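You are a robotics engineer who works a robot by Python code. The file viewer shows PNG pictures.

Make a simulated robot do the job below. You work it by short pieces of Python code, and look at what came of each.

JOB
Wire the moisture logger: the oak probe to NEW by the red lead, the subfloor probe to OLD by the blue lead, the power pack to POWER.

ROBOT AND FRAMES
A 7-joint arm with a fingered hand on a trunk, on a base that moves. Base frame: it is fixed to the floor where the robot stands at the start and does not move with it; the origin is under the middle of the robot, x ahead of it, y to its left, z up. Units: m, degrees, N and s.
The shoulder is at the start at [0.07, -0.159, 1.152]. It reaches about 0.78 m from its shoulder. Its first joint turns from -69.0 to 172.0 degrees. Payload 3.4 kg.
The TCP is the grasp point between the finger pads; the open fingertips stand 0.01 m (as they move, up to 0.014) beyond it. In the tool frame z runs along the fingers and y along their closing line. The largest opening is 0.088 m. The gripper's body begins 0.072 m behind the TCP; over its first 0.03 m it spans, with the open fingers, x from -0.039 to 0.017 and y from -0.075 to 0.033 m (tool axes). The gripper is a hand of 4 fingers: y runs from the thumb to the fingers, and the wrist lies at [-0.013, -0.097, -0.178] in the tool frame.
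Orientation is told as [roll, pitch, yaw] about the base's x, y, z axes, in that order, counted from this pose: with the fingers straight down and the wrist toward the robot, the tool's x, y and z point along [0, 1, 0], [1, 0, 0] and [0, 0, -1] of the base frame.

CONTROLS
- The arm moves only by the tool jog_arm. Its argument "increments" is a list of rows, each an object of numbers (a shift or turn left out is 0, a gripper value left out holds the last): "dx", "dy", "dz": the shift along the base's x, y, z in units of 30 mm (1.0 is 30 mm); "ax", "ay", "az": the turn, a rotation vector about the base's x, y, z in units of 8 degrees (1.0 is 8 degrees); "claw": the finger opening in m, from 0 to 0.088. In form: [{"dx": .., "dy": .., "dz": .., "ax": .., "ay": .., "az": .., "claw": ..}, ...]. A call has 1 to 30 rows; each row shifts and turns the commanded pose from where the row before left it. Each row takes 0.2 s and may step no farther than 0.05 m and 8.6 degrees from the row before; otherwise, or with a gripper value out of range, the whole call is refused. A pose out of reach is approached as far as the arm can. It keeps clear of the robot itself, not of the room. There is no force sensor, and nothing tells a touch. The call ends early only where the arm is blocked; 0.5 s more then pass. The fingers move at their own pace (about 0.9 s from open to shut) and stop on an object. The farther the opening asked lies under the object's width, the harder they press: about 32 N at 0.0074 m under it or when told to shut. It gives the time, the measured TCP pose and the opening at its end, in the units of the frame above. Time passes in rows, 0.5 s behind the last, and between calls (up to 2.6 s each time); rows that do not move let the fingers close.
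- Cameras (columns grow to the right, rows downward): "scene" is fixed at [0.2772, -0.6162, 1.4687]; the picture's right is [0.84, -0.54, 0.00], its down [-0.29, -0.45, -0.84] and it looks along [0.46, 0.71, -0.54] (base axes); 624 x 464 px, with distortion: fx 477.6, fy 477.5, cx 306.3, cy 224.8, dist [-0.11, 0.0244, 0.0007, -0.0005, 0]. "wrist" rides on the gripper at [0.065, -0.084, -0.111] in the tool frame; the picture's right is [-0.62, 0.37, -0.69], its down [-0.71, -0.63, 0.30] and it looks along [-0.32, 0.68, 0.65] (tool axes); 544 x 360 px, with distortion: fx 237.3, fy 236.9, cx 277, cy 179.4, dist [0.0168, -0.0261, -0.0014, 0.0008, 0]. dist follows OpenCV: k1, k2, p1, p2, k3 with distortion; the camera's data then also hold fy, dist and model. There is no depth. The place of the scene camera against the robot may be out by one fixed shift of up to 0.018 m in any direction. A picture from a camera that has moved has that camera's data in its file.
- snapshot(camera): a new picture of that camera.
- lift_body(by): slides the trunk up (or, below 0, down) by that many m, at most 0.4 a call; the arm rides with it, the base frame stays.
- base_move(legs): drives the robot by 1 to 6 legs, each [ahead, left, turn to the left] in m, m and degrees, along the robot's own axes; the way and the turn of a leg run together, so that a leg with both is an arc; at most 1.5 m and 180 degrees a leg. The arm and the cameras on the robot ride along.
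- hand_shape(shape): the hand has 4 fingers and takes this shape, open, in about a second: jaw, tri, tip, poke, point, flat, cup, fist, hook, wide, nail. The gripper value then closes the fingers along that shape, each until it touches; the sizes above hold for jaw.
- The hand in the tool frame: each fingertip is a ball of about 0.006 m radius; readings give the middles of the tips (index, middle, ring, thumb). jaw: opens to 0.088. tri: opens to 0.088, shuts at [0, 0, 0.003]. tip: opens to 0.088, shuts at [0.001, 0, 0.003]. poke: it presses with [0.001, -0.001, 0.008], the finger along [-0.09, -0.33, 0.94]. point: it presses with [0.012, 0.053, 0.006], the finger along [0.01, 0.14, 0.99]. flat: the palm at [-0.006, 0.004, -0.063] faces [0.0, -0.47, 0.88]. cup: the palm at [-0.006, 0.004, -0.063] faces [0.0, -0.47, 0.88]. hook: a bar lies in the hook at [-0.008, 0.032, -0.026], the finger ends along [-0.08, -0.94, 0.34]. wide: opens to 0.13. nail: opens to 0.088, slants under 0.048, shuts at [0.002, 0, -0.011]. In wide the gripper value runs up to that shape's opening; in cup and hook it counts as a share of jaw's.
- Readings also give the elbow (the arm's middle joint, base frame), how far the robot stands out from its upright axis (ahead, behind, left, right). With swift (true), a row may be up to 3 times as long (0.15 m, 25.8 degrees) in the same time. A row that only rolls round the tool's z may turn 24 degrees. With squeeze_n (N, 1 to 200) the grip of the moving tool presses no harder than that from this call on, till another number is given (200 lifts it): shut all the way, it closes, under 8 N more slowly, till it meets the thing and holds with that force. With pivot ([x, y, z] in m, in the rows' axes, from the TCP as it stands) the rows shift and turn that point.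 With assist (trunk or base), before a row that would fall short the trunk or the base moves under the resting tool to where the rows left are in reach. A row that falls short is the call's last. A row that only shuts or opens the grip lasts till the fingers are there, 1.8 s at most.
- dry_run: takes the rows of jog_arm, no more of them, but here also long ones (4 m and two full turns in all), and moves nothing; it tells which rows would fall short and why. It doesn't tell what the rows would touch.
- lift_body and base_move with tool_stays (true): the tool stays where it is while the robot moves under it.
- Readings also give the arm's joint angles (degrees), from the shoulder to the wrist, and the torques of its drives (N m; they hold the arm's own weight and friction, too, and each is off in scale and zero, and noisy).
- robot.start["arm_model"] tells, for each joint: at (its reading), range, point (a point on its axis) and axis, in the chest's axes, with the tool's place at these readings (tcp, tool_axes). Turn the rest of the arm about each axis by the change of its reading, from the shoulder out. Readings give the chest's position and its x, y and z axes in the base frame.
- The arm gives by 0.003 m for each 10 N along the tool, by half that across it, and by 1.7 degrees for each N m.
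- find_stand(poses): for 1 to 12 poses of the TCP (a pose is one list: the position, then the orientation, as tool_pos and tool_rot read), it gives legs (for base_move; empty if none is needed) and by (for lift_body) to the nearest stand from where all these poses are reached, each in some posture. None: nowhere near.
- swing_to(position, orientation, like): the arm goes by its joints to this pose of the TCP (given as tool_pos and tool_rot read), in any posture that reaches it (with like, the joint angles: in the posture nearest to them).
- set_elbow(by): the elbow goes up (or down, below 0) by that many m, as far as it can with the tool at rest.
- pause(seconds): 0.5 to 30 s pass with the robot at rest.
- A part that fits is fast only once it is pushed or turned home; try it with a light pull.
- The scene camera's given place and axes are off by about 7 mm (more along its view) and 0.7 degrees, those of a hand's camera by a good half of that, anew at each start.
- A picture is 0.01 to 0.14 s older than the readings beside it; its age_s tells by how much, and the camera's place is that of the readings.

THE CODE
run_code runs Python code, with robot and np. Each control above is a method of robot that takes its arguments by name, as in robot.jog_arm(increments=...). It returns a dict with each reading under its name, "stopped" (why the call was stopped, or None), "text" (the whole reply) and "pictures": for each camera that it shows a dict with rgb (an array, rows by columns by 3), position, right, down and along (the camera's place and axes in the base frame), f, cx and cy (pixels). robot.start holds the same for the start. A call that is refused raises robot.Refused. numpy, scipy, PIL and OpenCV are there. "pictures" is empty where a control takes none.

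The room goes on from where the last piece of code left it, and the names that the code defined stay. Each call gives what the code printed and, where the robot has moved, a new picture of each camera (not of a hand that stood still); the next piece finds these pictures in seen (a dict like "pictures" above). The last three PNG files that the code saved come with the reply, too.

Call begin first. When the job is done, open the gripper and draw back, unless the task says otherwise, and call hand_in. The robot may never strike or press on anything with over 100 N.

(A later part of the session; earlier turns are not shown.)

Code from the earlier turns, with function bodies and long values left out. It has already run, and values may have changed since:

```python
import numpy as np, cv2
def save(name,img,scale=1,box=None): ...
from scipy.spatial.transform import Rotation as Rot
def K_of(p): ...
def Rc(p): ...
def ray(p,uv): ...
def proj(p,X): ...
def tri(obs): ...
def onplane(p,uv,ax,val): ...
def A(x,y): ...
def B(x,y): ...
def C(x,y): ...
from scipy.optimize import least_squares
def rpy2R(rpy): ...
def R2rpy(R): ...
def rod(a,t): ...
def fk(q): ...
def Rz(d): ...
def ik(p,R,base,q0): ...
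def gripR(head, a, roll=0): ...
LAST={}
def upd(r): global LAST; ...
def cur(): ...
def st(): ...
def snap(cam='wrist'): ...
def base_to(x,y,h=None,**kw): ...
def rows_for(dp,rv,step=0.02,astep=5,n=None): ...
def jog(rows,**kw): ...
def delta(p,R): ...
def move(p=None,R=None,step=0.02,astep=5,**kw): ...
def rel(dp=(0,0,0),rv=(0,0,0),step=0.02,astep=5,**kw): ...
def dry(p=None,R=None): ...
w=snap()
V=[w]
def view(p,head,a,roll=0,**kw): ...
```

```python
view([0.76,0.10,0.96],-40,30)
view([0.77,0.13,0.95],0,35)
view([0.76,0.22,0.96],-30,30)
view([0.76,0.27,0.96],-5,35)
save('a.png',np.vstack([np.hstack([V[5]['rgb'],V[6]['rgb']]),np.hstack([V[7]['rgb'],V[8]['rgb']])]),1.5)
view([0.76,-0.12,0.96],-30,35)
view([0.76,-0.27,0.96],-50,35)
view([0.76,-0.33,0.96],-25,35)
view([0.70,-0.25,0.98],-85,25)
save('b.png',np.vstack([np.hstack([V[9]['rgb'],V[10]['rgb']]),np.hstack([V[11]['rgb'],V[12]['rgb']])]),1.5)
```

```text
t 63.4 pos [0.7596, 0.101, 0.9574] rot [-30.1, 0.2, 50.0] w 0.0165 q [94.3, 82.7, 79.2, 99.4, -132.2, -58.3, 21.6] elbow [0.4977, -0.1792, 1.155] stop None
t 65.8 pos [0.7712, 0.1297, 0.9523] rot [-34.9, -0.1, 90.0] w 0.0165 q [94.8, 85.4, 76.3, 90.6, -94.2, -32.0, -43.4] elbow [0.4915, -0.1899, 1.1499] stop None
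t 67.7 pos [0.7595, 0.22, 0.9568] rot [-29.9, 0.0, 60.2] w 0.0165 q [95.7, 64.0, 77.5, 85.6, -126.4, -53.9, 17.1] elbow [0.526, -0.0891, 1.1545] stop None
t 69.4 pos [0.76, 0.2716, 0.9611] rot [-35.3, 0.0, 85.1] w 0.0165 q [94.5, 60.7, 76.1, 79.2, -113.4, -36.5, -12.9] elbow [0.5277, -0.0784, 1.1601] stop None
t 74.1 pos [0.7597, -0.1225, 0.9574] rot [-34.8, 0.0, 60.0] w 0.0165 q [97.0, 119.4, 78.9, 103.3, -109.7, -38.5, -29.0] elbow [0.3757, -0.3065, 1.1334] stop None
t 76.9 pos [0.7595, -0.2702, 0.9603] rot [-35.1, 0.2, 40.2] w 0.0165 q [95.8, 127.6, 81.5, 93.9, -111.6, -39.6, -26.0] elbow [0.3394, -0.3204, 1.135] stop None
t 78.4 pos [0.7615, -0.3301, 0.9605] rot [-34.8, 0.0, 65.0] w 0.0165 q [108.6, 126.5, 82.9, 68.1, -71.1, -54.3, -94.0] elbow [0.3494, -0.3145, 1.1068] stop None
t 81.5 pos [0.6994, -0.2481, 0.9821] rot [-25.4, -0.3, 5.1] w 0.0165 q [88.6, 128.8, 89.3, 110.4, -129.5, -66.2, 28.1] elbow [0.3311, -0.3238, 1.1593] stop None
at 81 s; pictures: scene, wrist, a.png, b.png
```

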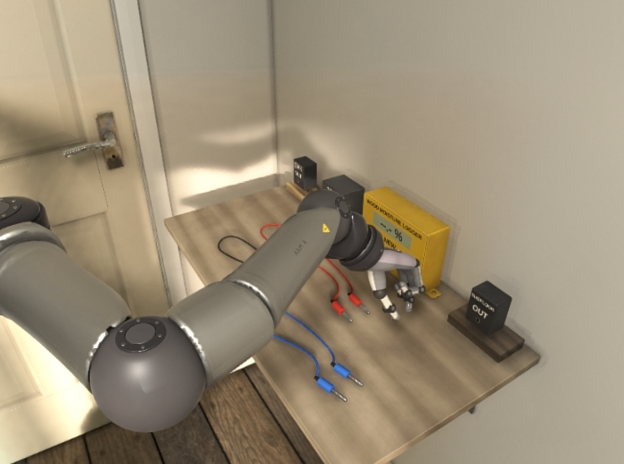

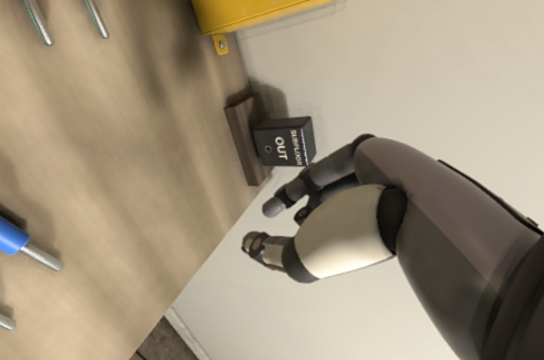

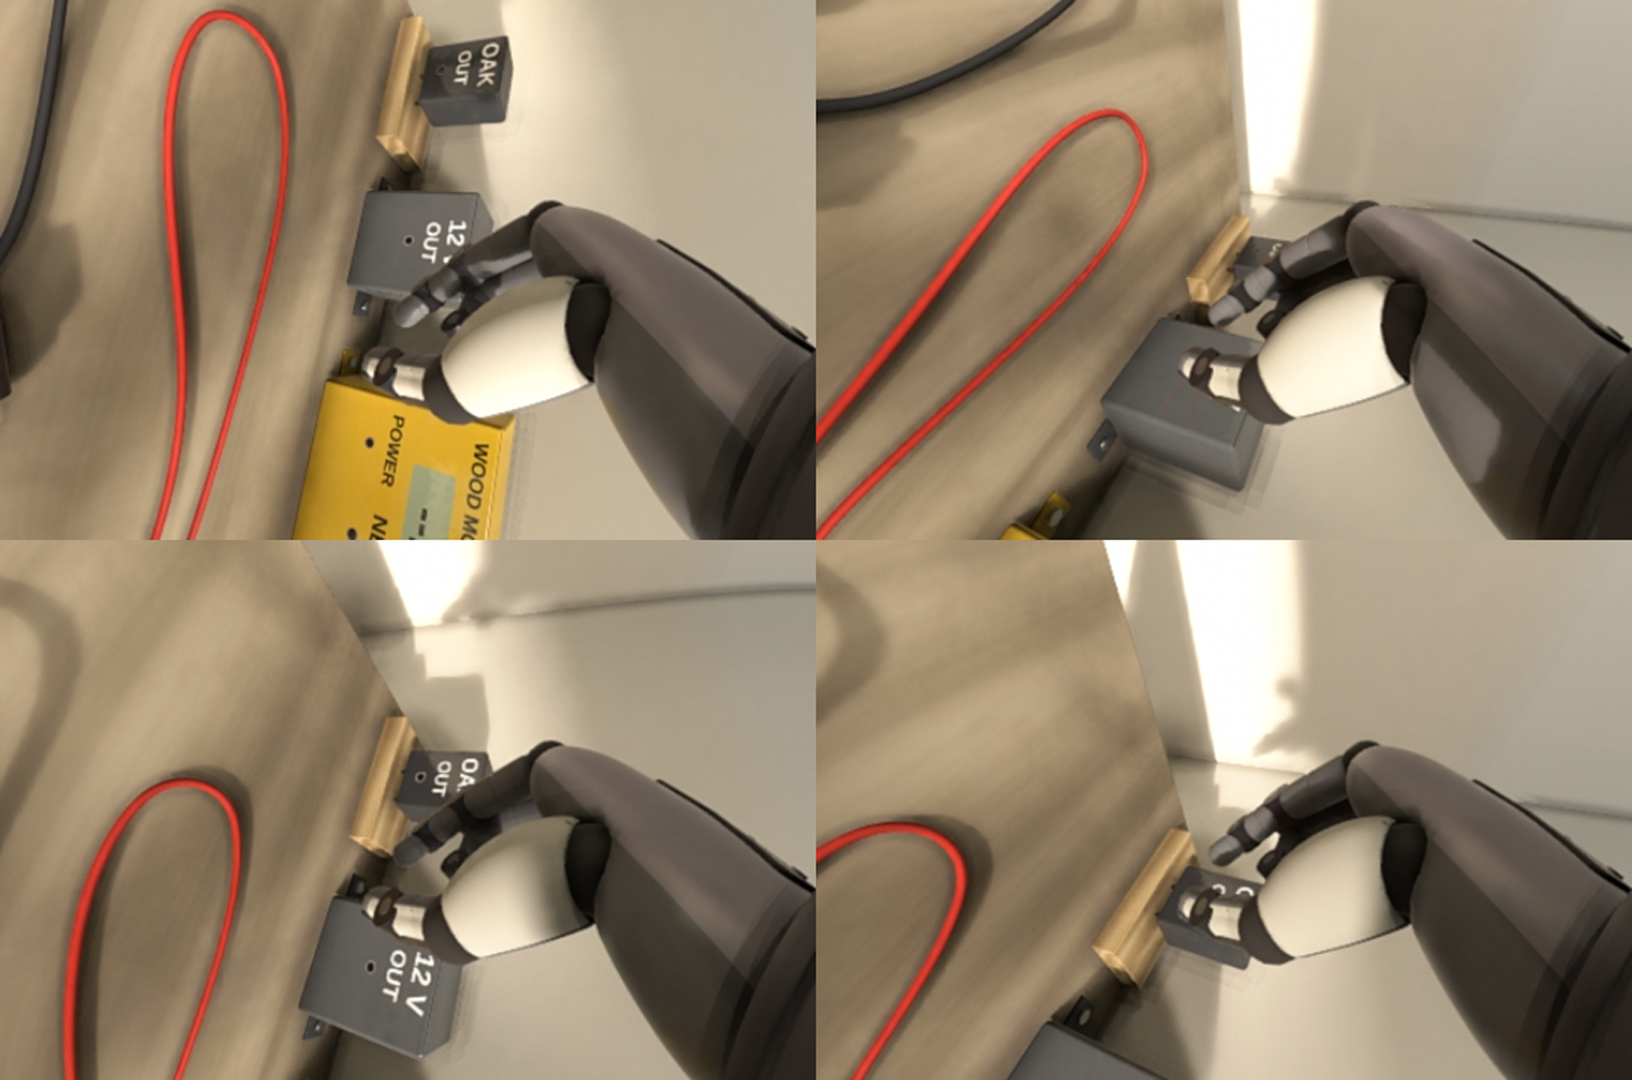

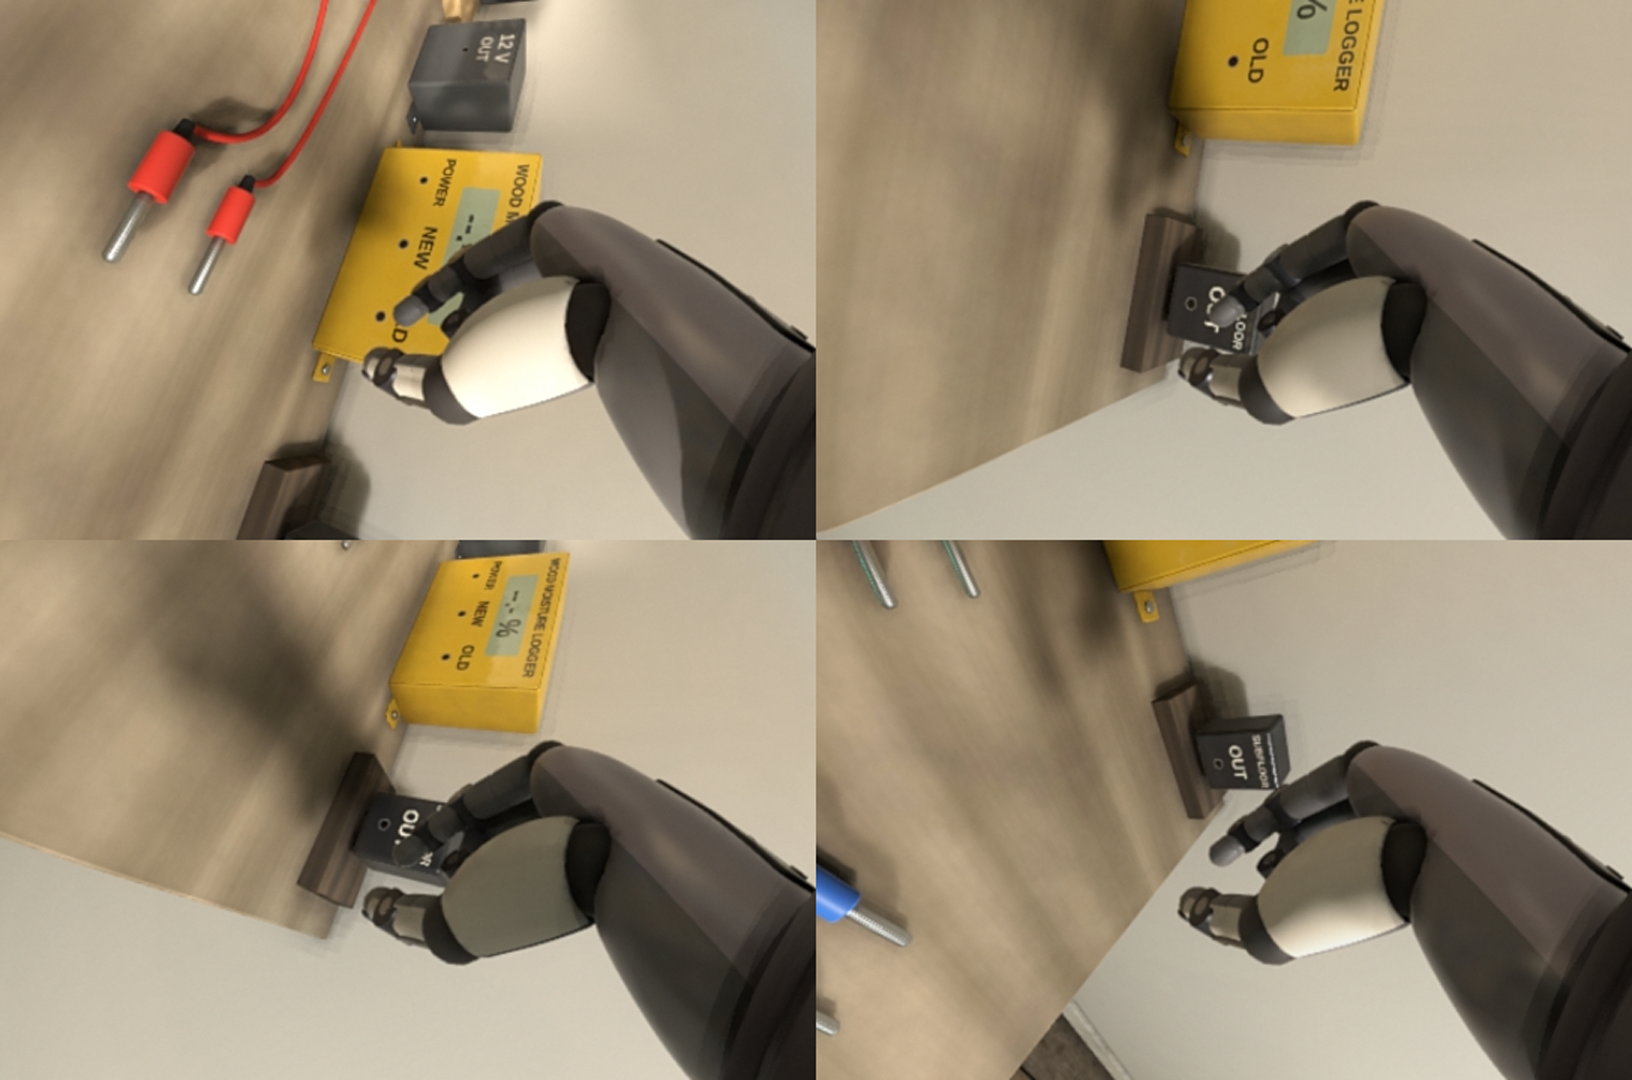

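```python
from scipy import ndimage as ndi
def M(x,y): 
    x=x-816 if x>=816 else x; y=y-540 if y>=540 else y
    return ((x+.5)/1.5-.5,(y+.5)/1.5-.5)
OB={0:{'POWER':(232,222),'NEW':(221,256),'OLD':(210,292),'12V':(254,151),'OAK':(270,91)},
1:{'POWER':M(386,340),'NEW':M(369,403),'OLD':M(350,473),'12V':M(423,210),'OAK':M(452,106)},
2:{'NEW':M(1158,434),'OLD':M(1105,531)},3:{'POWER':M(413,769),'12V':M(443,608)},4:{'12V':M(1219,602),'POWER':M(1228,804)},
5:{'OAK':M(441,70),'12V':M(408,240),'POWER':M(369,442),'NEW':M(352,533)},7:{'OAK':M(420,777),'12V':M(370,967)},
9:{'12V':M(465,48),'POWER':M(424,180),'NEW':M(403,244),'OLD':M(380,316)},10:{'OLD':M(1233,61),'SUB':M(1190,303)},
11:{'POWER':M(476,576),'NEW':M(462,613),'OLD':M(446,657),'SUB':M(384,824)},12:{'SUB':M(1218,764)}}
def gray(p): return p['rgb'].astype(float)@[.45,.45,.1]
def darkc(p,uv,rad):
    g=gray(p);u,v=uv
    for it in range(6):
        xs=np.arange(-rad*1.5,rad*1.5+.01,.25);X,Y=np.meshgrid(xs,xs);rr=np.hypot(X,Y)
        I=ndi.map_coordinates(g,[v+Y,u+X],order=3,mode='nearest')
        bg=np.percentile(I[(rr>rad*.9)&(rr<rad*1.4)],40);mn=I[rr<rad].min()
        wt=np.clip((bg*0.7+mn*0.3)-I,0,None)*(rr<rad*1.15)
        if wt.sum()==0: break
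        u+=(wt*X).sum()/wt.sum();v+=(wt*Y).sum()/wt.sum()
    return (u,v)
def crop(p,uv,h=10,sc=8,marks=(),lines=(),gam=1):
    Mx=np.array([[1/sc,0,uv[0]-h],[0,1/sc,uv[1]-h]])
    im=cv2.warpAffine(p['rgb'],Mx,(int(2*h*sc),int(2*h*sc)),flags=cv2.INTER_CUBIC|cv2.WARP_INVERSE_MAP)
    if gam!=1: im=(255*(im/255.)**gam).astype(np.uint8)
    T=lambda m:(int(round((m[0]-uv[0]+h)*sc)),int(round((m[1]-uv[1]+h)*sc)))
    for m in marks: cv2.drawMarker(im,T(m),(0,255,0),cv2.MARKER_CROSS,7,1)
    for l in lines: cv2.polylines(im,[np.array([T(m) for m in l])],False,(0,255,255),1,cv2.LINE_AA)
    return im
def mosaic(ims,n):
    ims=list(ims)
    while len(ims)%n: ims.append(np.zeros_like(ims[0]))
    return np.vstack([np.hstack(ims[i:i+n]) for i in range(0,len(ims),n)])
L={}
for k in ['POWER','NEW','OLD','12V','OAK','SUB']:
    L[k],e=tri([(V[i],o[k]) for i,o in OB.items() if k in o]);print(k,L[k],e)
ims=[]
for i,o in OB.items():
    for k in o:
        d=np.linalg.norm(L[k]-V[i]['position']);rad=237*(0.0032 if k in('POWER','12V') else 0.004)/d+0.7
        o[k]=darkc(V[i],o[k],rad);im=crop(V[i],o[k],marks=[o[k]],gam=.7);cv2.putText(im,f'{i}{k}',(2,12),0,.45,(255,255,255));ims.append(im)
save('a.png',mosaic(ims,8))
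```

```text
POWER [0.8625 0.0171 0.8995] [1.4, 2.4, 1.6, 2.5, 1.5, 1.4, 1.0]
NEW [ 0.8592 -0.045   0.8994] [1.6, 0.5, 2.9, 1.3, 2.2, 1.3]
OLD [ 0.8553 -0.1047  0.9009] [2.3, 0.6, 2.9, 1.5, 3.3, 1.9]
12V [0.8645 0.166  0.9014] [2.7, 1.8, 1.3, 3.5, 0.8, 0.7, 0.8]
OAK [0.8672 0.3127 0.9016] [2.6, 1.3, 0.7, 1.0]
SUB [ 0.8601 -0.277   0.8966] [0.2, 0.5, 0.4]
at 81 s; pictures: a.png
```

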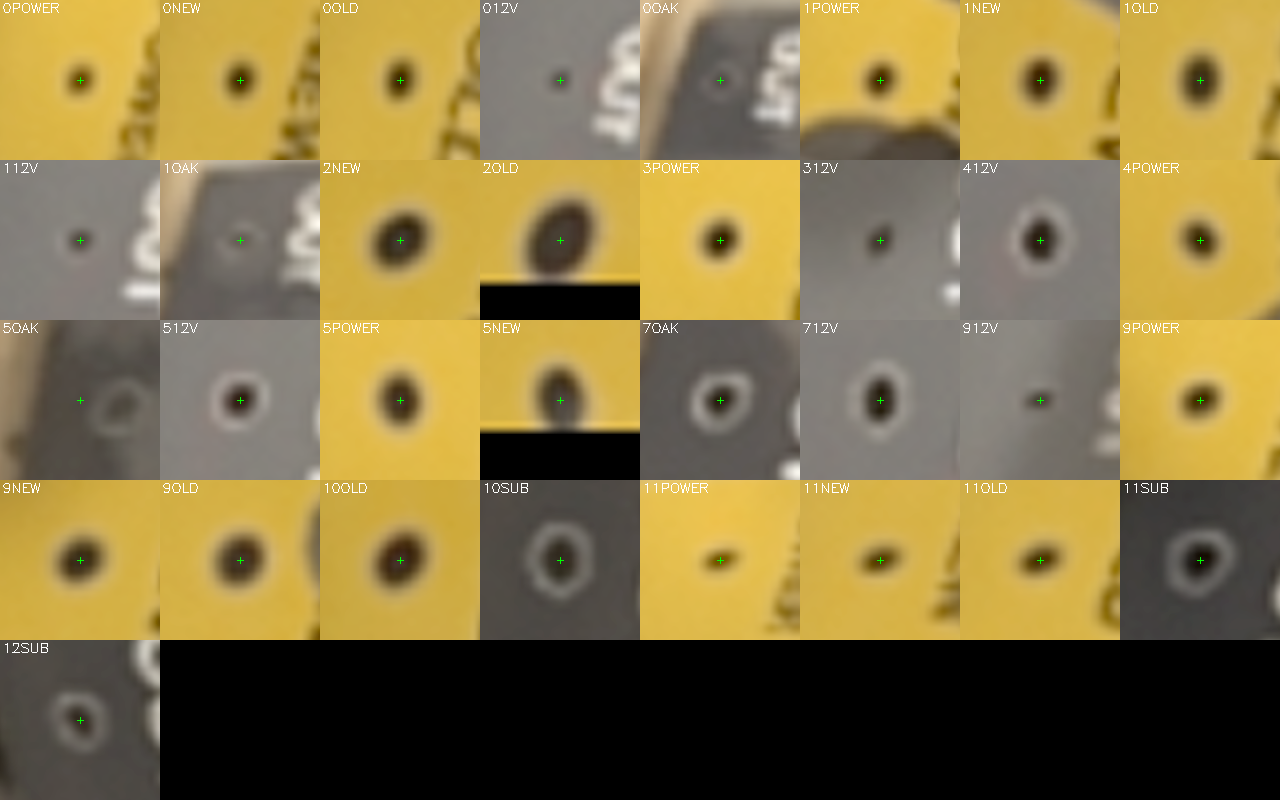

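```python
OB[5]['OAK']=(OB[5]['OAK'][0]+5.1,OB[5]['OAK'][1]+.7)
offs=np.array([p['tR'].T@(p['position']-p['tp']) for p in V]);print(offs*1000,offs.mean(0),offs.std(0))
Rs=Rot.from_matrix([p['tR'].T@Rc(p) for p in V]);Rm=Rs.mean();print((Rs*Rm.inv()).as_rotvec(degrees=True))
TC0=offs.mean(0);RC0=Rm.as_matrix()
```

```text
[[  64.7347  -82.9663 -109.0699]
 [  64.0477  -84.8996 -111.4664]
 [  64.2879  -84.0309 -109.8257]
 [  63.4101  -82.1119 -110.5762]
 [  65.2834  -82.2384 -110.6741]
 [  64.2658  -83.506  -108.4653]
 [  65.7522  -84.01   -108.8415]
 [  64.5681  -83.6689 -110.1474]
 [  65.7604  -84.0223 -110.0307]
 [  64.9587  -83.0547 -111.6396]
 [  63.8418  -81.5923 -110.7681]
 [  65.3658  -82.9841 -109.9741]
 [  65.0448  -82.4532 -109.63  ]] [ 0.0647 -0.0832 -0.1101] [0.0007 0.0009 0.0009]
[[ 0.0149 -0.0086  0.0643]
 [ 0.0899  0.1546  0.0672]
 [ 0.032   0.0865  0.0205]
 [-0.053  -0.103  -0.0367]
 [ 0.0805 -0.0004 -0.0225]
 [-0.1037 -0.1195 -0.121 ]
 [-0.1263 -0.0581 -0.0085]
 [ 0.0229  0.0109 -0.0504]
 [-0.0368  0.0192 -0.0483]
 [-0.0188  0.1188  0.0236]
 [ 0.0333  0.0292  0.044 ]
 [-0.0309 -0.1739  0.0472]
 [ 0.0961  0.0443  0.0206]]
at 81 s; pictures: none, as the robot has not moved
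```

```python
def campose(p,x,src):
    if src=='cam':
        Rt=Rc(p)@RC0.T;tp=p['position']-Rt@TC0
    elif src=='tool': Rt=p['tR'];tp=p['tp']
    else:
        R1=Rc(p)@RC0.T;Rt=Rot.from_matrix([R1,p['tR']]).mean().as_matrix();tp=(p['position']-R1@TC0+p['tp'])/2
    return tp+Rt@(TC0+x[:3]),Rt@Rot.from_rotvec(x[3:6]).as_matrix()@RC0
def withpose(p,c,R):
    q=dict(p);q['position']=c;q['right'],q['down'],q['along']=R.T;return q
names=list(L)
for src in ['cam','tool','avg']:
    def f(x):
        res=[]
        for i,o in OB.items():
            q=withpose(V[i],*campose(V[i],x,src))
            for k,uv in o.items(): res+=list(proj(q,x[6+3*names.index(k):9+3*names.index(k)])-uv)
        return np.r_[res,x[:3]/0.004*.5,x[3:6]/0.01*.5]
    r=least_squares(f,np.r_[np.zeros(6),np.concatenate([L[k] for k in names])],x_scale=.001)
    print(src,np.sqrt(np.mean(r.fun**2)),r.x[:3]*1000,np.degrees(r.x[3:6]));print(r.x[6:].reshape(-1,3))
```

```text
cam 0.34406095662699665 [-3.7     2.0971  7.0408] [-0.3679 -0.4172 -0.2796]
[[ 0.8668  0.016   0.8986]
 [ 0.8654 -0.0438  0.8983]
 [ 0.864  -0.1036  0.8985]
 [ 0.8708  0.1656  0.8989]
 [ 0.8753  0.3148  0.8986]
 [ 0.8593 -0.2787  0.8983]]
tool 0.30302434917629495 [-5.424   1.7674  1.3056] [-0.2142 -0.2929 -0.0721]
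[[ 0.8661  0.0154  0.9032]
 [ 0.864  -0.0444  0.9033]
 [ 0.8631 -0.1038  0.903 ]
 [ 0.8709  0.1655  0.9035]
 [ 0.8739  0.3143  0.9046]
 [ 0.8585 -0.2793  0.9027]]
avg 0.22095947832071264 [-4.5806  1.9137  4.1834] [-0.2933 -0.3555 -0.1774]
[[ 0.8664  0.0157  0.9009]
 [ 0.8647 -0.0441  0.9008]
 [ 0.8635 -0.1037  0.9007]
 [ 0.8708  0.1655  0.9012]
 [ 0.8745  0.3145  0.9016]
 [ 0.8589 -0.279   0.9005]]
at 81 s; pictures: none, as the robot has not moved
```

```python
XC=r.x[:6].copy();L={k:r.x[6+3*i:9+3*i].copy() for i,k in enumerate(names)}
def cal(p): return withpose(p,*campose(p,XC,'avg'))
n0=len(V)
view([0.74,-0.14,0.97],-60,0)
view([0.74,-0.12,0.95],-30,10,-30)
view([0.75,-0.12,0.96],-10,25,-45)
view([0.76,-0.10,0.99],-20,50,15)
view([0.75,-0.05,0.99],-40,55,0)
view([0.76,0.0,0.96],-70,10,-25)
view([0.76,0.10,0.96],-45,5,-30)
view([0.77,0.18,0.97],-30,50,0)
view([0.76,0.20,0.95],-50,10,-20)
ims=[]
for p in V[n0:]:
    im=p['rgb'].copy()
    for k in L:
        u=proj(cal(p),L[k]);cv2.circle(im,(int(round(u[0])),int(round(u[1]))),7,(0,255,0))
    ims.append(im)
save('a.png',mosaic(ims,3))
```

```text
t 83.6 pos [0.7404, -0.1417, 0.9685] rot [0.3, 0.4, 30.0] w 0.0165 q [97.7, 116.9, 85.4, 91.4, -90.0, -55.9, -5.4] elbow [0.386, -0.3019, 1.1406] stop None
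t 85.9 pos [0.74, -0.1192, 0.9498] rot [-10.2, 29.9, 60.0] w 0.0165 q [92.1, 96.7, 88.0, 78.3, -94.2, -79.6, -32.9] elbow [0.4636, -0.2351, 1.1552] stop None
t 88.0 pos [0.7503, -0.1184, 0.9595] rot [-25.0, 45.0, 80.0] w 0.0165 q [91.1, 96.8, 87.7, 88.9, -109.2, -81.2, -51.8] elbow [0.4646, -0.2377, 1.1521] stop None
t 90.9 pos [0.7585, -0.101, 0.9902] rot [-50.0, -14.9, 69.9] w 0.0165 q [107.1, 128.7, 70.7, 110.3, -117.1, -19.0, -35.8] elbow [0.3381, -0.3151, 1.1021] stop None
t 92.7 pos [0.7504, -0.0486, 0.9918] rot [-55.0, -0.1, 50.0] w 0.0165 q [127.5, 114.2, 53.0, 119.2, -160.1, -64.2, 1.6] elbow [0.4095, -0.2714, 1.0835] stop None
t 95.9 pos [0.7596, -0.0015, 0.9582] rot [-9.8, 24.9, 20.0] w 0.0165 q [126.0, 76.7, 45.5, 71.6, -92.1, -75.5, 19.4] elbow [0.5037, -0.1641, 1.187] stop None
t 98.5 pos [0.7607, 0.0984, 0.9617] rot [-5.1, 30.4, 45.1] w 0.0165 q [112.7, 55.8, 49.0, 51.7, -70.1, -74.3, -6.6] elbow [0.5226, -0.062, 1.1975] stop None
t 101.4 pos [0.7691, 0.1814, 0.971] rot [-49.8, -0.2, 59.8] w 0.0165 q [123.2, 59.5, 35.5, 95.9, -144.3, -53.7, 37.8] elbow [0.5162, -0.0915, 1.2169] stop None
t 104.1 pos [0.76, 0.2002, 0.9465] rot [-10.1, 19.7, 40.5] w 0.0165 q [108.1, 45.7, 50.7, 52.4, -76.0, -62.4, 9.5] elbow [0.5183, -0.0106, 1.1965] stop None
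at 104 s; pictures: scene, wrist, a.png
```

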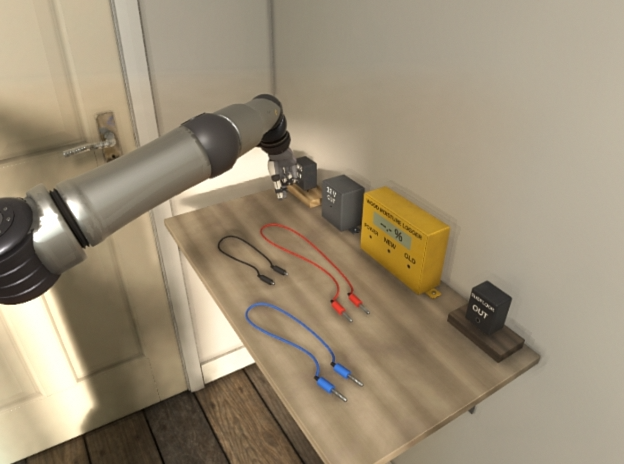

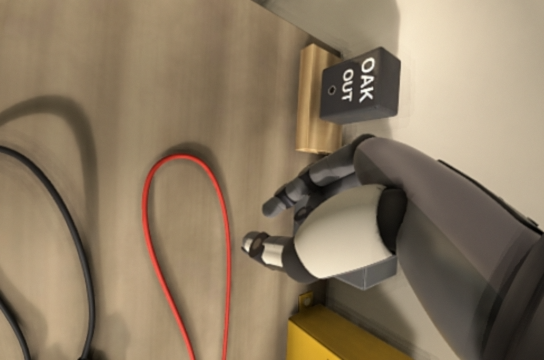

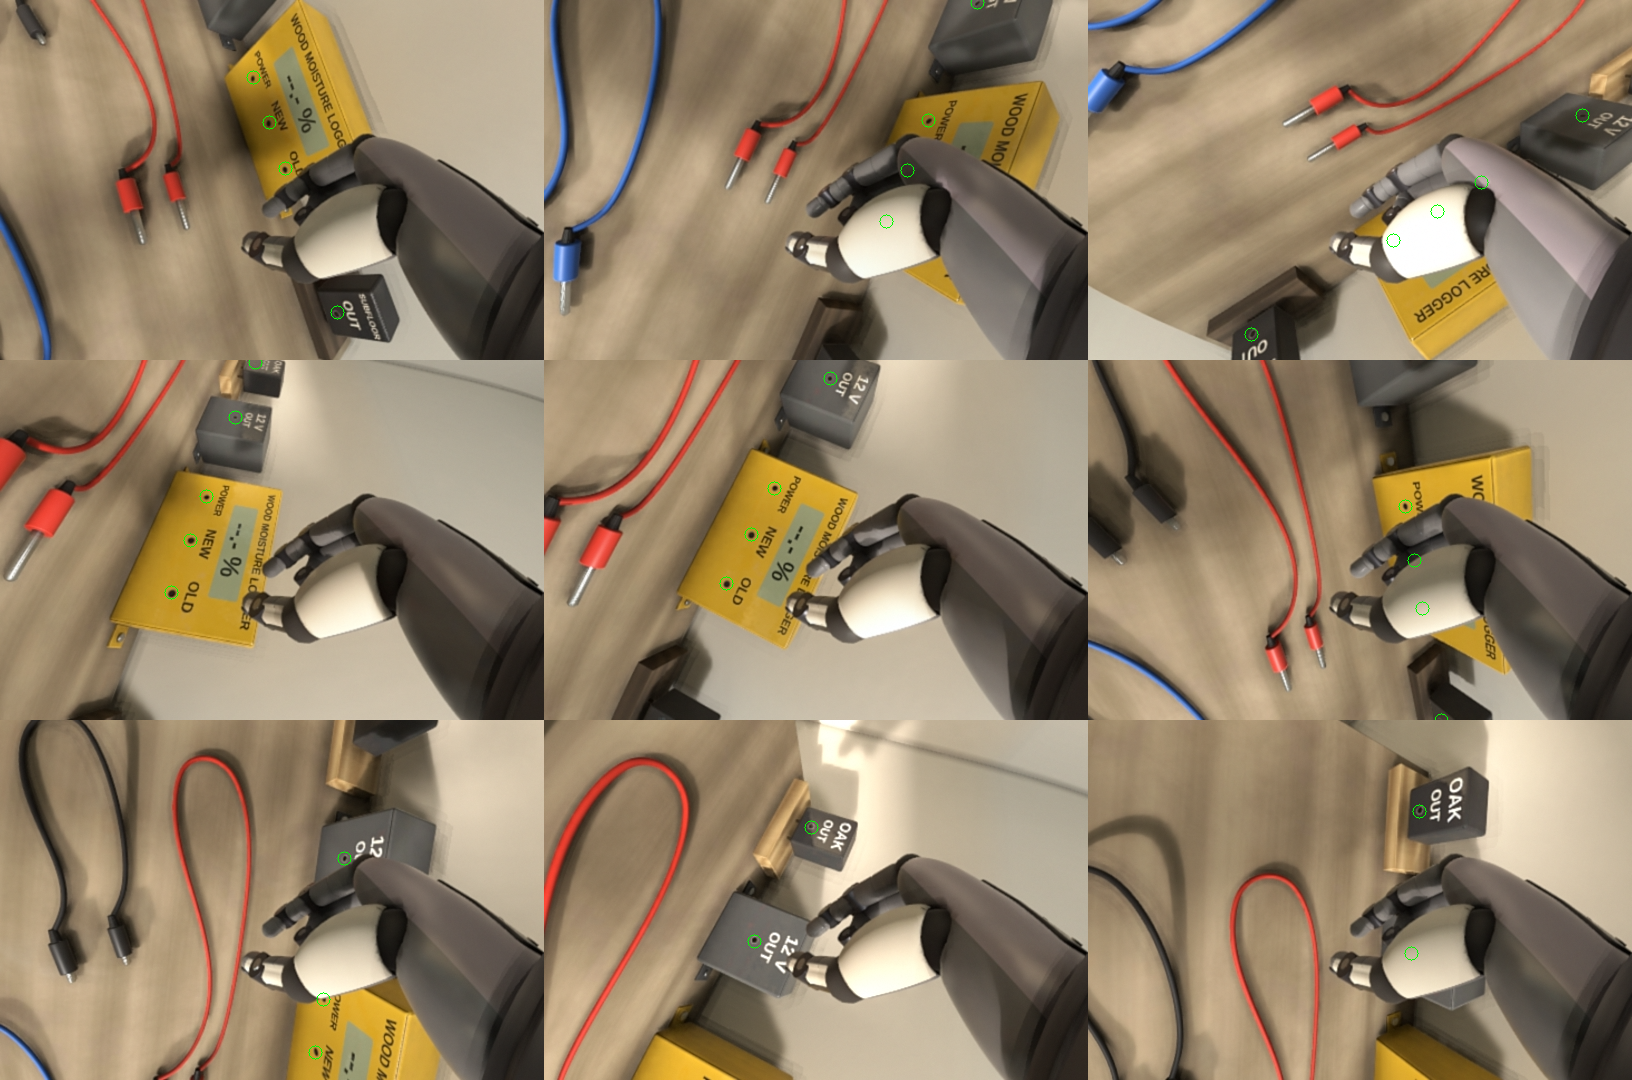

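```python
HAND=np.array([(236,232),(256,222),(258,198),(298,160),(348,130),(378,127),(442,150),(544,210),(544,360),(450,360),(392,268),(310,290),(278,279),(240,262)],np.float32)
def detect(p,keys=None,q=None):
    q=q or cal(p);o={}
    for k in keys or L:
        if (L[k]-q['position'])@q['along']<0.03: continue
        u=proj(q,L[k])
        if not(7<u[0]<537 and 7<u[1]<353) or cv2.pointPolygonTest(HAND,(float(u[0]),float(u[1])),True)>-3: continue
        d=np.linalg.norm(L[k]-q['position'])
        if d>0.42: continue
        rad=237*(0.0032 if k in('POWER','12V') else 0.004)/d+0.7
        if k in('OAK','SUB'): rad=237*0.0036/d+.3
        c=darkc(p,u,rad)
        if np.linalg.norm(np.array(c)-u)<2.5: o[k]=c
    return o
ims=[]
for i in range(n0,len(V)):
    OB[i]=detect(V[i])
    for k,c in OB[i].items():
        im=crop(V[i],c,marks=[c],gam=.7);cv2.putText(im,f'{i}{k}',(2,12),0,.45,(255,255,255));ims.append(im)
save('a.png',mosaic(ims,8))
def BA():
    global XC,L,VC
    ids=[i for i in OB if OB[i]];nm=list(L);nl=len(nm)
    def f(x):
        res=[]
        for j,i in enumerate(ids):
            c,R=campose(V[i],x,'avg');e=x[6+3*nl+6*j:12+3*nl+6*j]
            q=withpose(V[i],c+e[:3],Rot.from_rotvec(e[3:]).as_matrix()@R)
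            for k,uv in OB[i].items(): res+=list((proj(q,x[6+3*nm.index(k):9+3*nm.index(k)])-uv)/0.15)
            res+=list(e[:3]/0.00045)+list(e[3:]/np.radians(0.05))
        return np.r_[res,x[:3]/0.004,x[3:6]/0.008]
    r=least_squares(f,np.r_[XC,np.concatenate([L[k] for k in nm]),np.zeros(6*len(ids))],x_scale=.001,loss='soft_l1',f_scale=2)
    sd=np.sqrt(np.diag(np.linalg.inv(r.jac.T@r.jac)))
    XC=r.x[:6].copy();L={k:r.x[6+3*i:9+3*i].copy() for i,k in enumerate(nm)}
    print('rms',np.sqrt(np.mean(r.fun**2)),XC[:3]*1000,np.degrees(XC[3:]),'sd',sd[:3]*1000,np.degrees(sd[3:6]))
    for i,k in enumerate(nm): print(k,L[k],sd[6+3*i:9+3*i]*1000)
BA()
```

```text
rms 0.39659861756974885 [-3.0516  3.2721  4.029 ] [-0.1208 -0.3848 -0.0879] sd [0.495  0.4659 0.5504] [0.075  0.0708 0.057 ]
POWER [0.867  0.0167 0.8997] [0.3822 0.4574 0.4964]
NEW [ 0.865  -0.0433  0.8998] [0.3815 0.4473 0.488 ]
OLD [ 0.863  -0.1032  0.8999] [0.422  0.4288 0.5021]
12V [0.872  0.1667 0.8996] [0.4668 0.4598 0.546 ]
OAK [0.8766 0.3169 0.8993] [0.9242 0.7635 0.7186]
SUB [ 0.8576 -0.278   0.9001] [0.5703 0.4749 0.5219]
at 104 s; pictures: a.png
```

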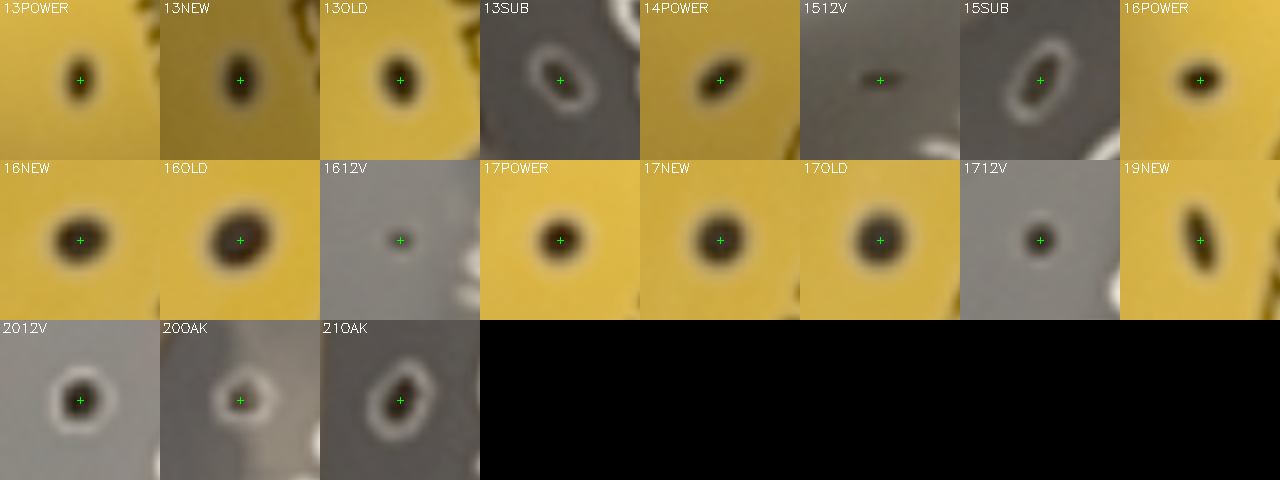

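```python
ims=[];CC={}
for i in [3,9,13,14,15,17]:
    q=cal(V[i]);c=np.round(proj(q,[0.735,-0.095,0.857]));CC[i]=c
    ims.append(crop(V[i],c,h=60,sc=4.5))
print(CC)
save('a.png',mosaic(ims,3))
```

```text
{3: array([131., 243.]), 9: array([133., 145.]), 13: array([162., 198.]), 14: array([224., 165.]), 15: array([243., 129.]), 17: array([ 29., 196.])}
at 104 s; pictures: a.png
```

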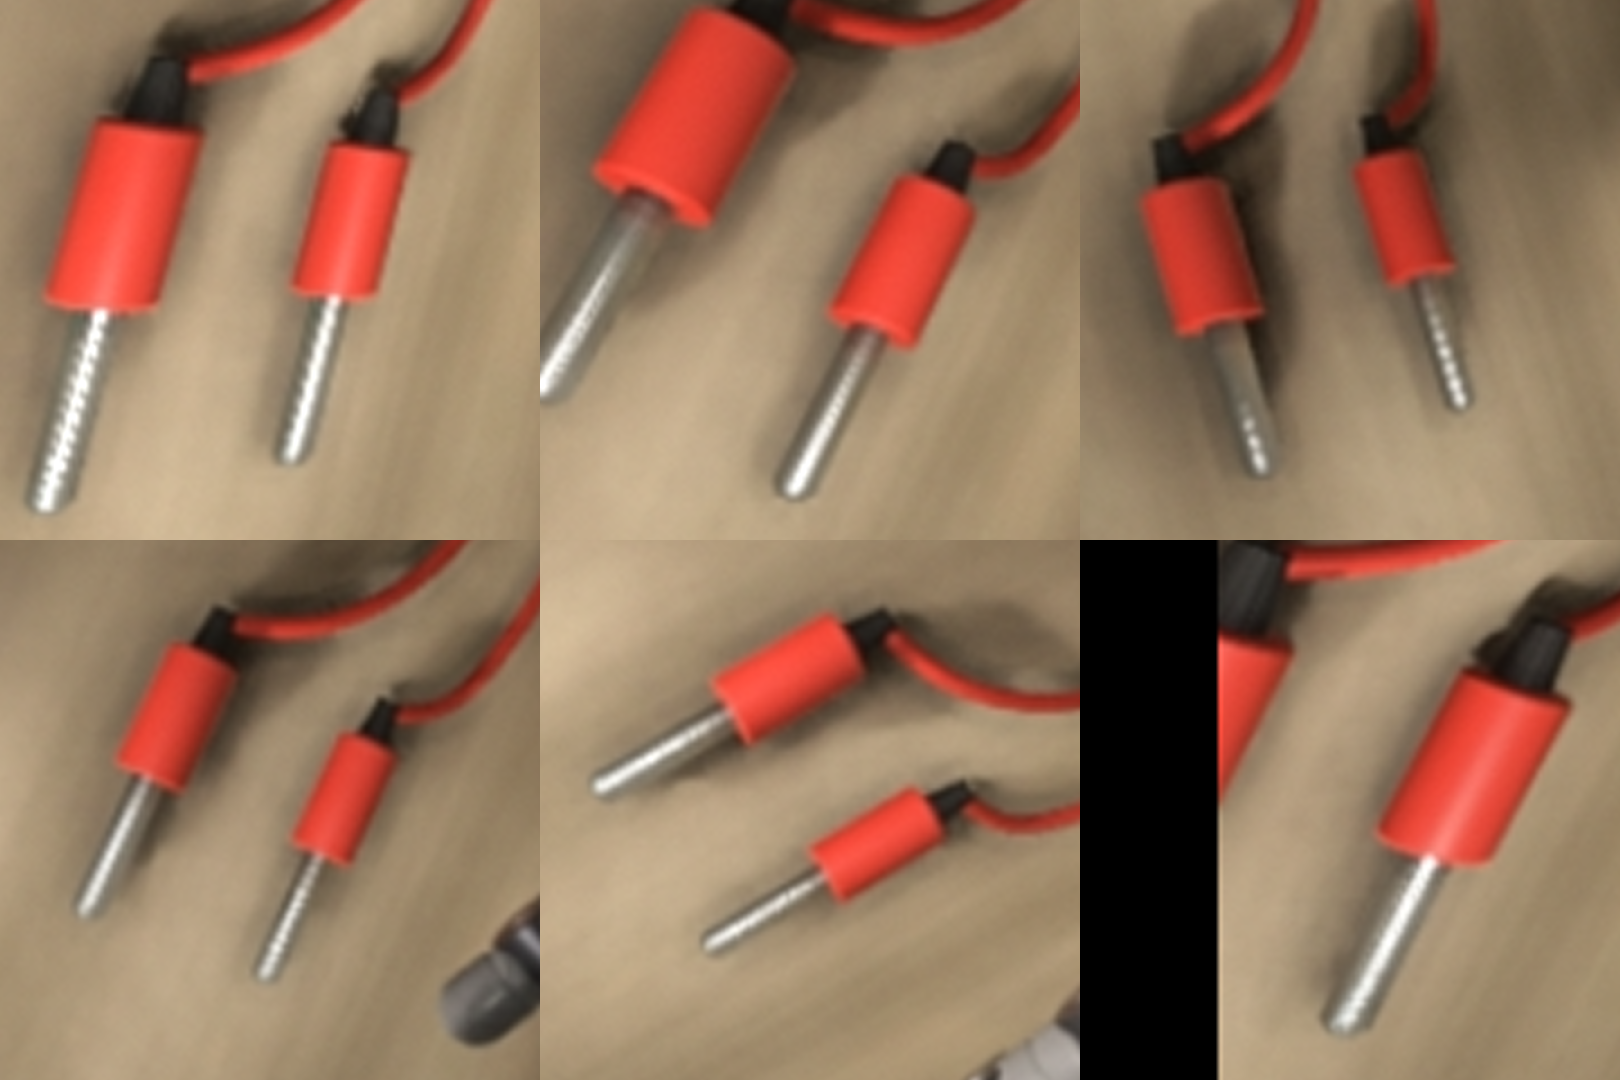

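```python
def uncrop(c,x,y,h=60,sc=4.5): 
    n=2*h*sc;return (c[0]-h+(x%n)/sc,c[1]-h+(y%n)/sc)
R1={3:[(289,466),(336,292),(370,150),(383,92)],9:[(788,498),(872,328),(938,195),(961,147)],13:[(1464,410),(1421,272),(1388,160),(1374,118)],14:[(263,983),(323,853),(368,745),(386,700)],15:[(703,948),(827,875),(930,808),(968,790)]}
R2={3:[(43,515),(103,300),(150,128),(168,60)],13:[(1266,477),(1221,324),(1183,190),(1168,135)],14:[(84,918),(149,777),(207,660),(226,610)],15:[(592,792),(733,712),(848,643),(888,620)]}
PL={}
for nm,D in (('red1',R1),('red2',R2)):
    X=[]
    for j in range(4):
        x,e=tri([(cal(V[i]),uncrop(CC[i],*D[i][j])) for i in D]);X.append(x);print(nm,x,e)
    X=np.array(X);print(np.linalg.norm(np.diff(X,axis=0),axis=1));PL[nm]=X
q=cal(V[3]);print('dia',83/4.5/237*((PL['red1'][1]-q['position'])@q['along']),36/4.5/237*((PL['red1'][1]-q['position'])@q['along']))
ims=[];CB={}
for i in [1,2,4,19,18,0]:
    q=cal(V[i]);c=np.round(proj(q,[0.655,0.065,0.856]));CB[i]=c
    ims.append(crop(V[i],c,h=60,sc=4.5,gam=.7))
save('a.png',mosaic(ims,3))
```

```text
red1 [ 0.7474 -0.1292  0.8575] [0.3, 0.8, 0.5, 0.7, 0.1]
red1 [ 0.7482 -0.0992  0.858 ] [0.2, 0.6, 0.5, 0.6, 0.3]
red1 [ 0.7482 -0.0739  0.8588] [0.5, 0.6, 0.8, 0.6, 0.9]
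red1 [ 0.7493 -0.0638  0.8573] [0.5, 0.8, 0.9, 0.5, 0.6]
[0.0301 0.0253 0.0103]
red2 [ 0.709  -0.1285  0.8561] [0.2, 0.2, 0.3, 0.2]
red2 [ 0.7103 -0.0984  0.8555] [0.2, 0.7, 0.2, 0.8]
red2 [ 0.7111 -0.0726  0.8559] [0.3, 0.3, 0.5, 0.8]
red2 [ 0.7112 -0.0624  0.8561] [0.3, 0.5, 0.1, 0.4]
[0.0301 0.0258 0.0102]
dia 0.014687423605769856 0.006370448792864034
at 104 s; pictures: a.png
```

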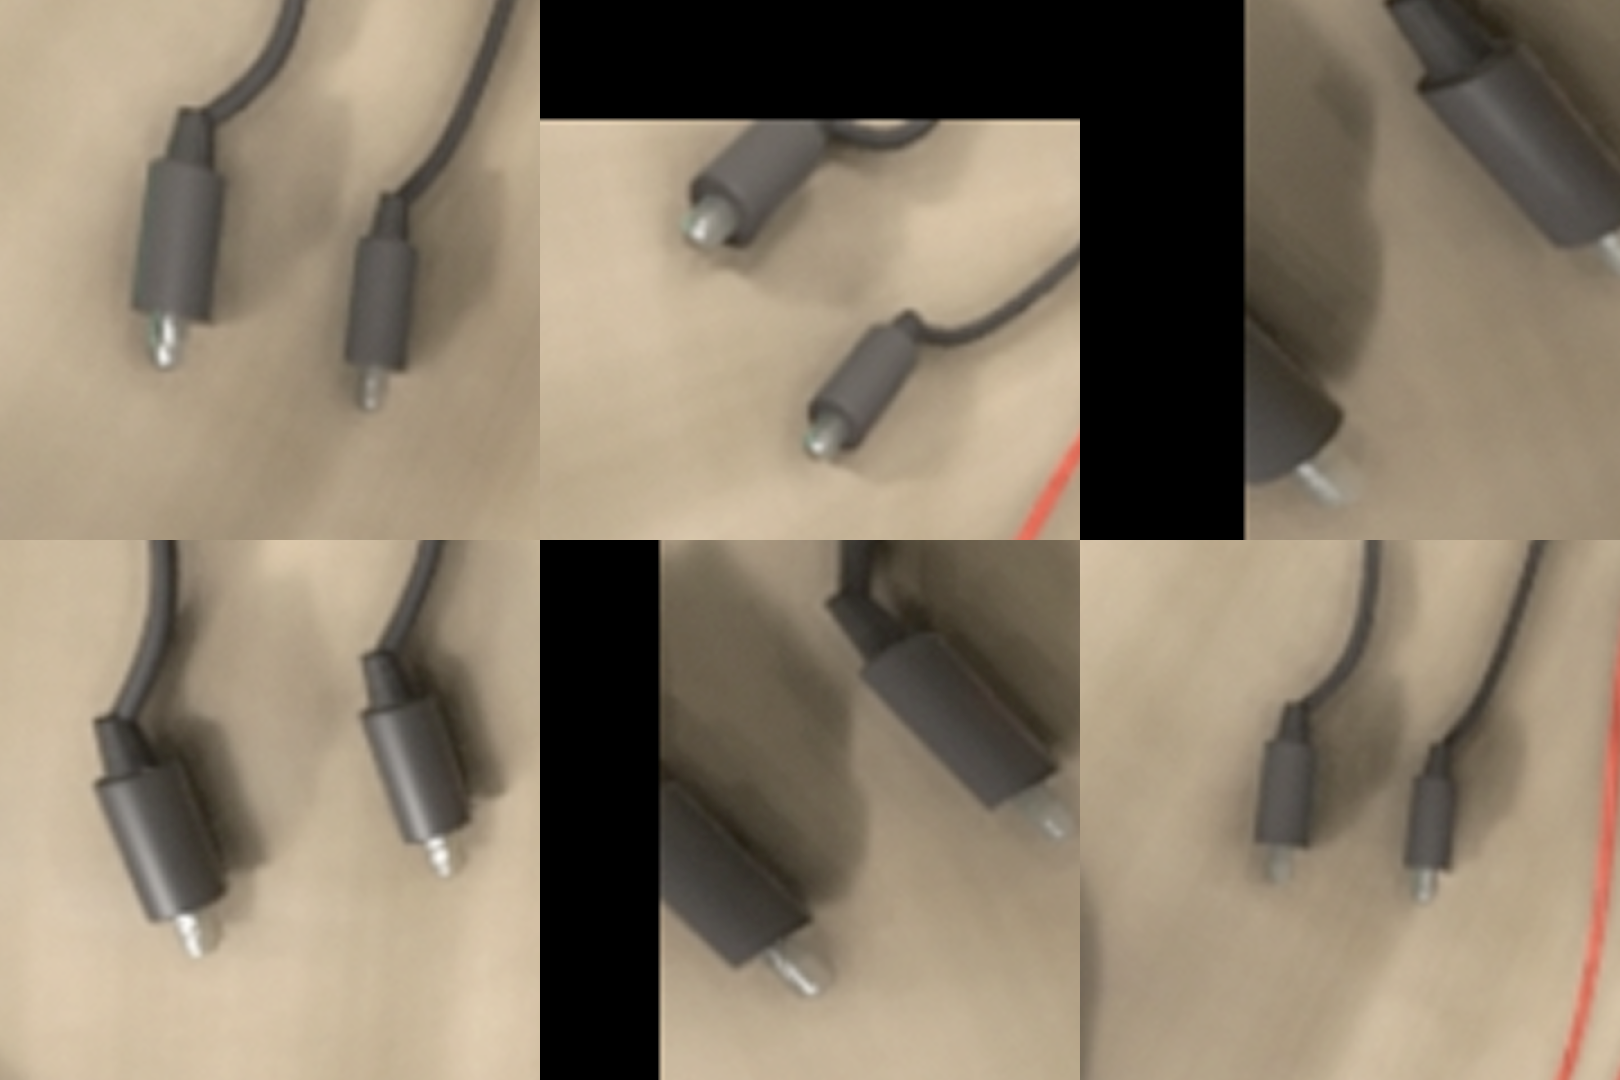

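```python
K1={1:[(369,412),(376,364),(387,245),(395,197)],19:[(446,877),(437,832),(396,707),(378,655)],18:[(1068,838),(1022,787),(897,652),(845,598)],0:[(1423,902),(1427,866),(1435,780),(1441,745)]}
K2={1:[(162,370),(171,313),(186,168),(196,112)],19:[(203,957),(188,905),(137,775),(113,720)],0:[(1277,884),(1281,843),(1290,745),(1297,706)]}
for nm,D in (('blk1',K1),('blk2',K2)):
    X=[]
    for j in range(4):
        x,e=tri([(cal(V[i]),uncrop(CB[i],*D[i][j])) for i in D]);X.append(x);print(nm,x,e)
    X=np.array(X);print(np.linalg.norm(np.diff(X,axis=0),axis=1));PL[nm]=X
q=cal(V[19]);print('dia',np.hypot(66,22)/4.5/237*((PL['blk1'][1]-q['position'])@q['along']))
SC=[snap('scene') for _ in range(4)]
SCm=dict(SC[0]);SCm['rgb']=np.mean([p['rgb'] for p in SC],0).round().astype(np.uint8)
n1=len(V)
view([0.70,0.0,0.98],-60,15)
view([0.66,-0.20,0.96],-70,15,-20)
view([0.63,-0.27,0.94],-80,30)
view([0.64,-0.26,0.94],-30,20)
ims=[];CU={}
for i in range(n1+1,n1+4):
    q=cal(V[i]);c=np.round(proj(q,[0.61,-0.22,0.856]));CU[i]=c
    ims.append(crop(V[i],c,h=90,sc=3))
save('a.png',mosaic(ims,3))
```

```text
blk1 [0.6832 0.0511 0.8568] [0.2, 0.7, 0.5, 0.2]
blk1 [0.6807 0.0606 0.8566] [0.1, 0.4, 0.3, 0.4]
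blk1 [0.6732 0.0843 0.8555] [0.2, 0.3, 0.3, 0.0]
blk1 [0.6702 0.0937 0.8561] [0.3, 0.1, 0.5, 0.2]
[0.0098 0.0248 0.0099]
blk2 [0.6461 0.0388 0.8567] [0.2, 0.2, 0.2]
blk2 [0.6435 0.0486 0.856 ] [0.1, 0.1, 0.3]
blk2 [0.6356 0.0721 0.8556] [0.5, 0.5, 0.0]
blk2 [0.6326 0.0816 0.8563] [0.4, 0.2, 0.2]
[0.0101 0.0248 0.01  ]
dia 0.01313890269578191
t 107.5 pos [0.7002, -0.0018, 0.9804] rot [-14.9, 0.3, 29.6] w 0.0165 q [139.5, 109.0, 52.7, 115.3, -128.6, -79.7, 25.2] elbow [0.4378, -0.2519, 1.0829] stop None
t 110.3 pos [0.6587, -0.1986, 0.9602] rot [-14.8, 19.8, 20.1] w 0.0165 q [132.3, 126.5, 74.3, 106.1, -123.9, -98.5, -1.8] elbow [0.3673, -0.2851, 1.0469] stop None
t 112.0 pos [0.6319, -0.2701, 0.9389] rot [-30.3, -0.1, 10.1] w 0.0165 q [109.0, 146.8, 76.9, 124.3, -142.8, -69.5, 13.8] elbow [0.254, -0.3262, 1.0727] stop None
t 114.7 pos [0.6401, -0.2601, 0.9417] rot [-19.7, -0.4, 60.2] w 0.0165 q [88.8, 144.6, 83.2, 102.8, -66.5, -46.8, -68.8] elbow [0.2562, -0.3359, 1.1534] stop None
at 115 s; pictures: scene, wrist, a.png
```

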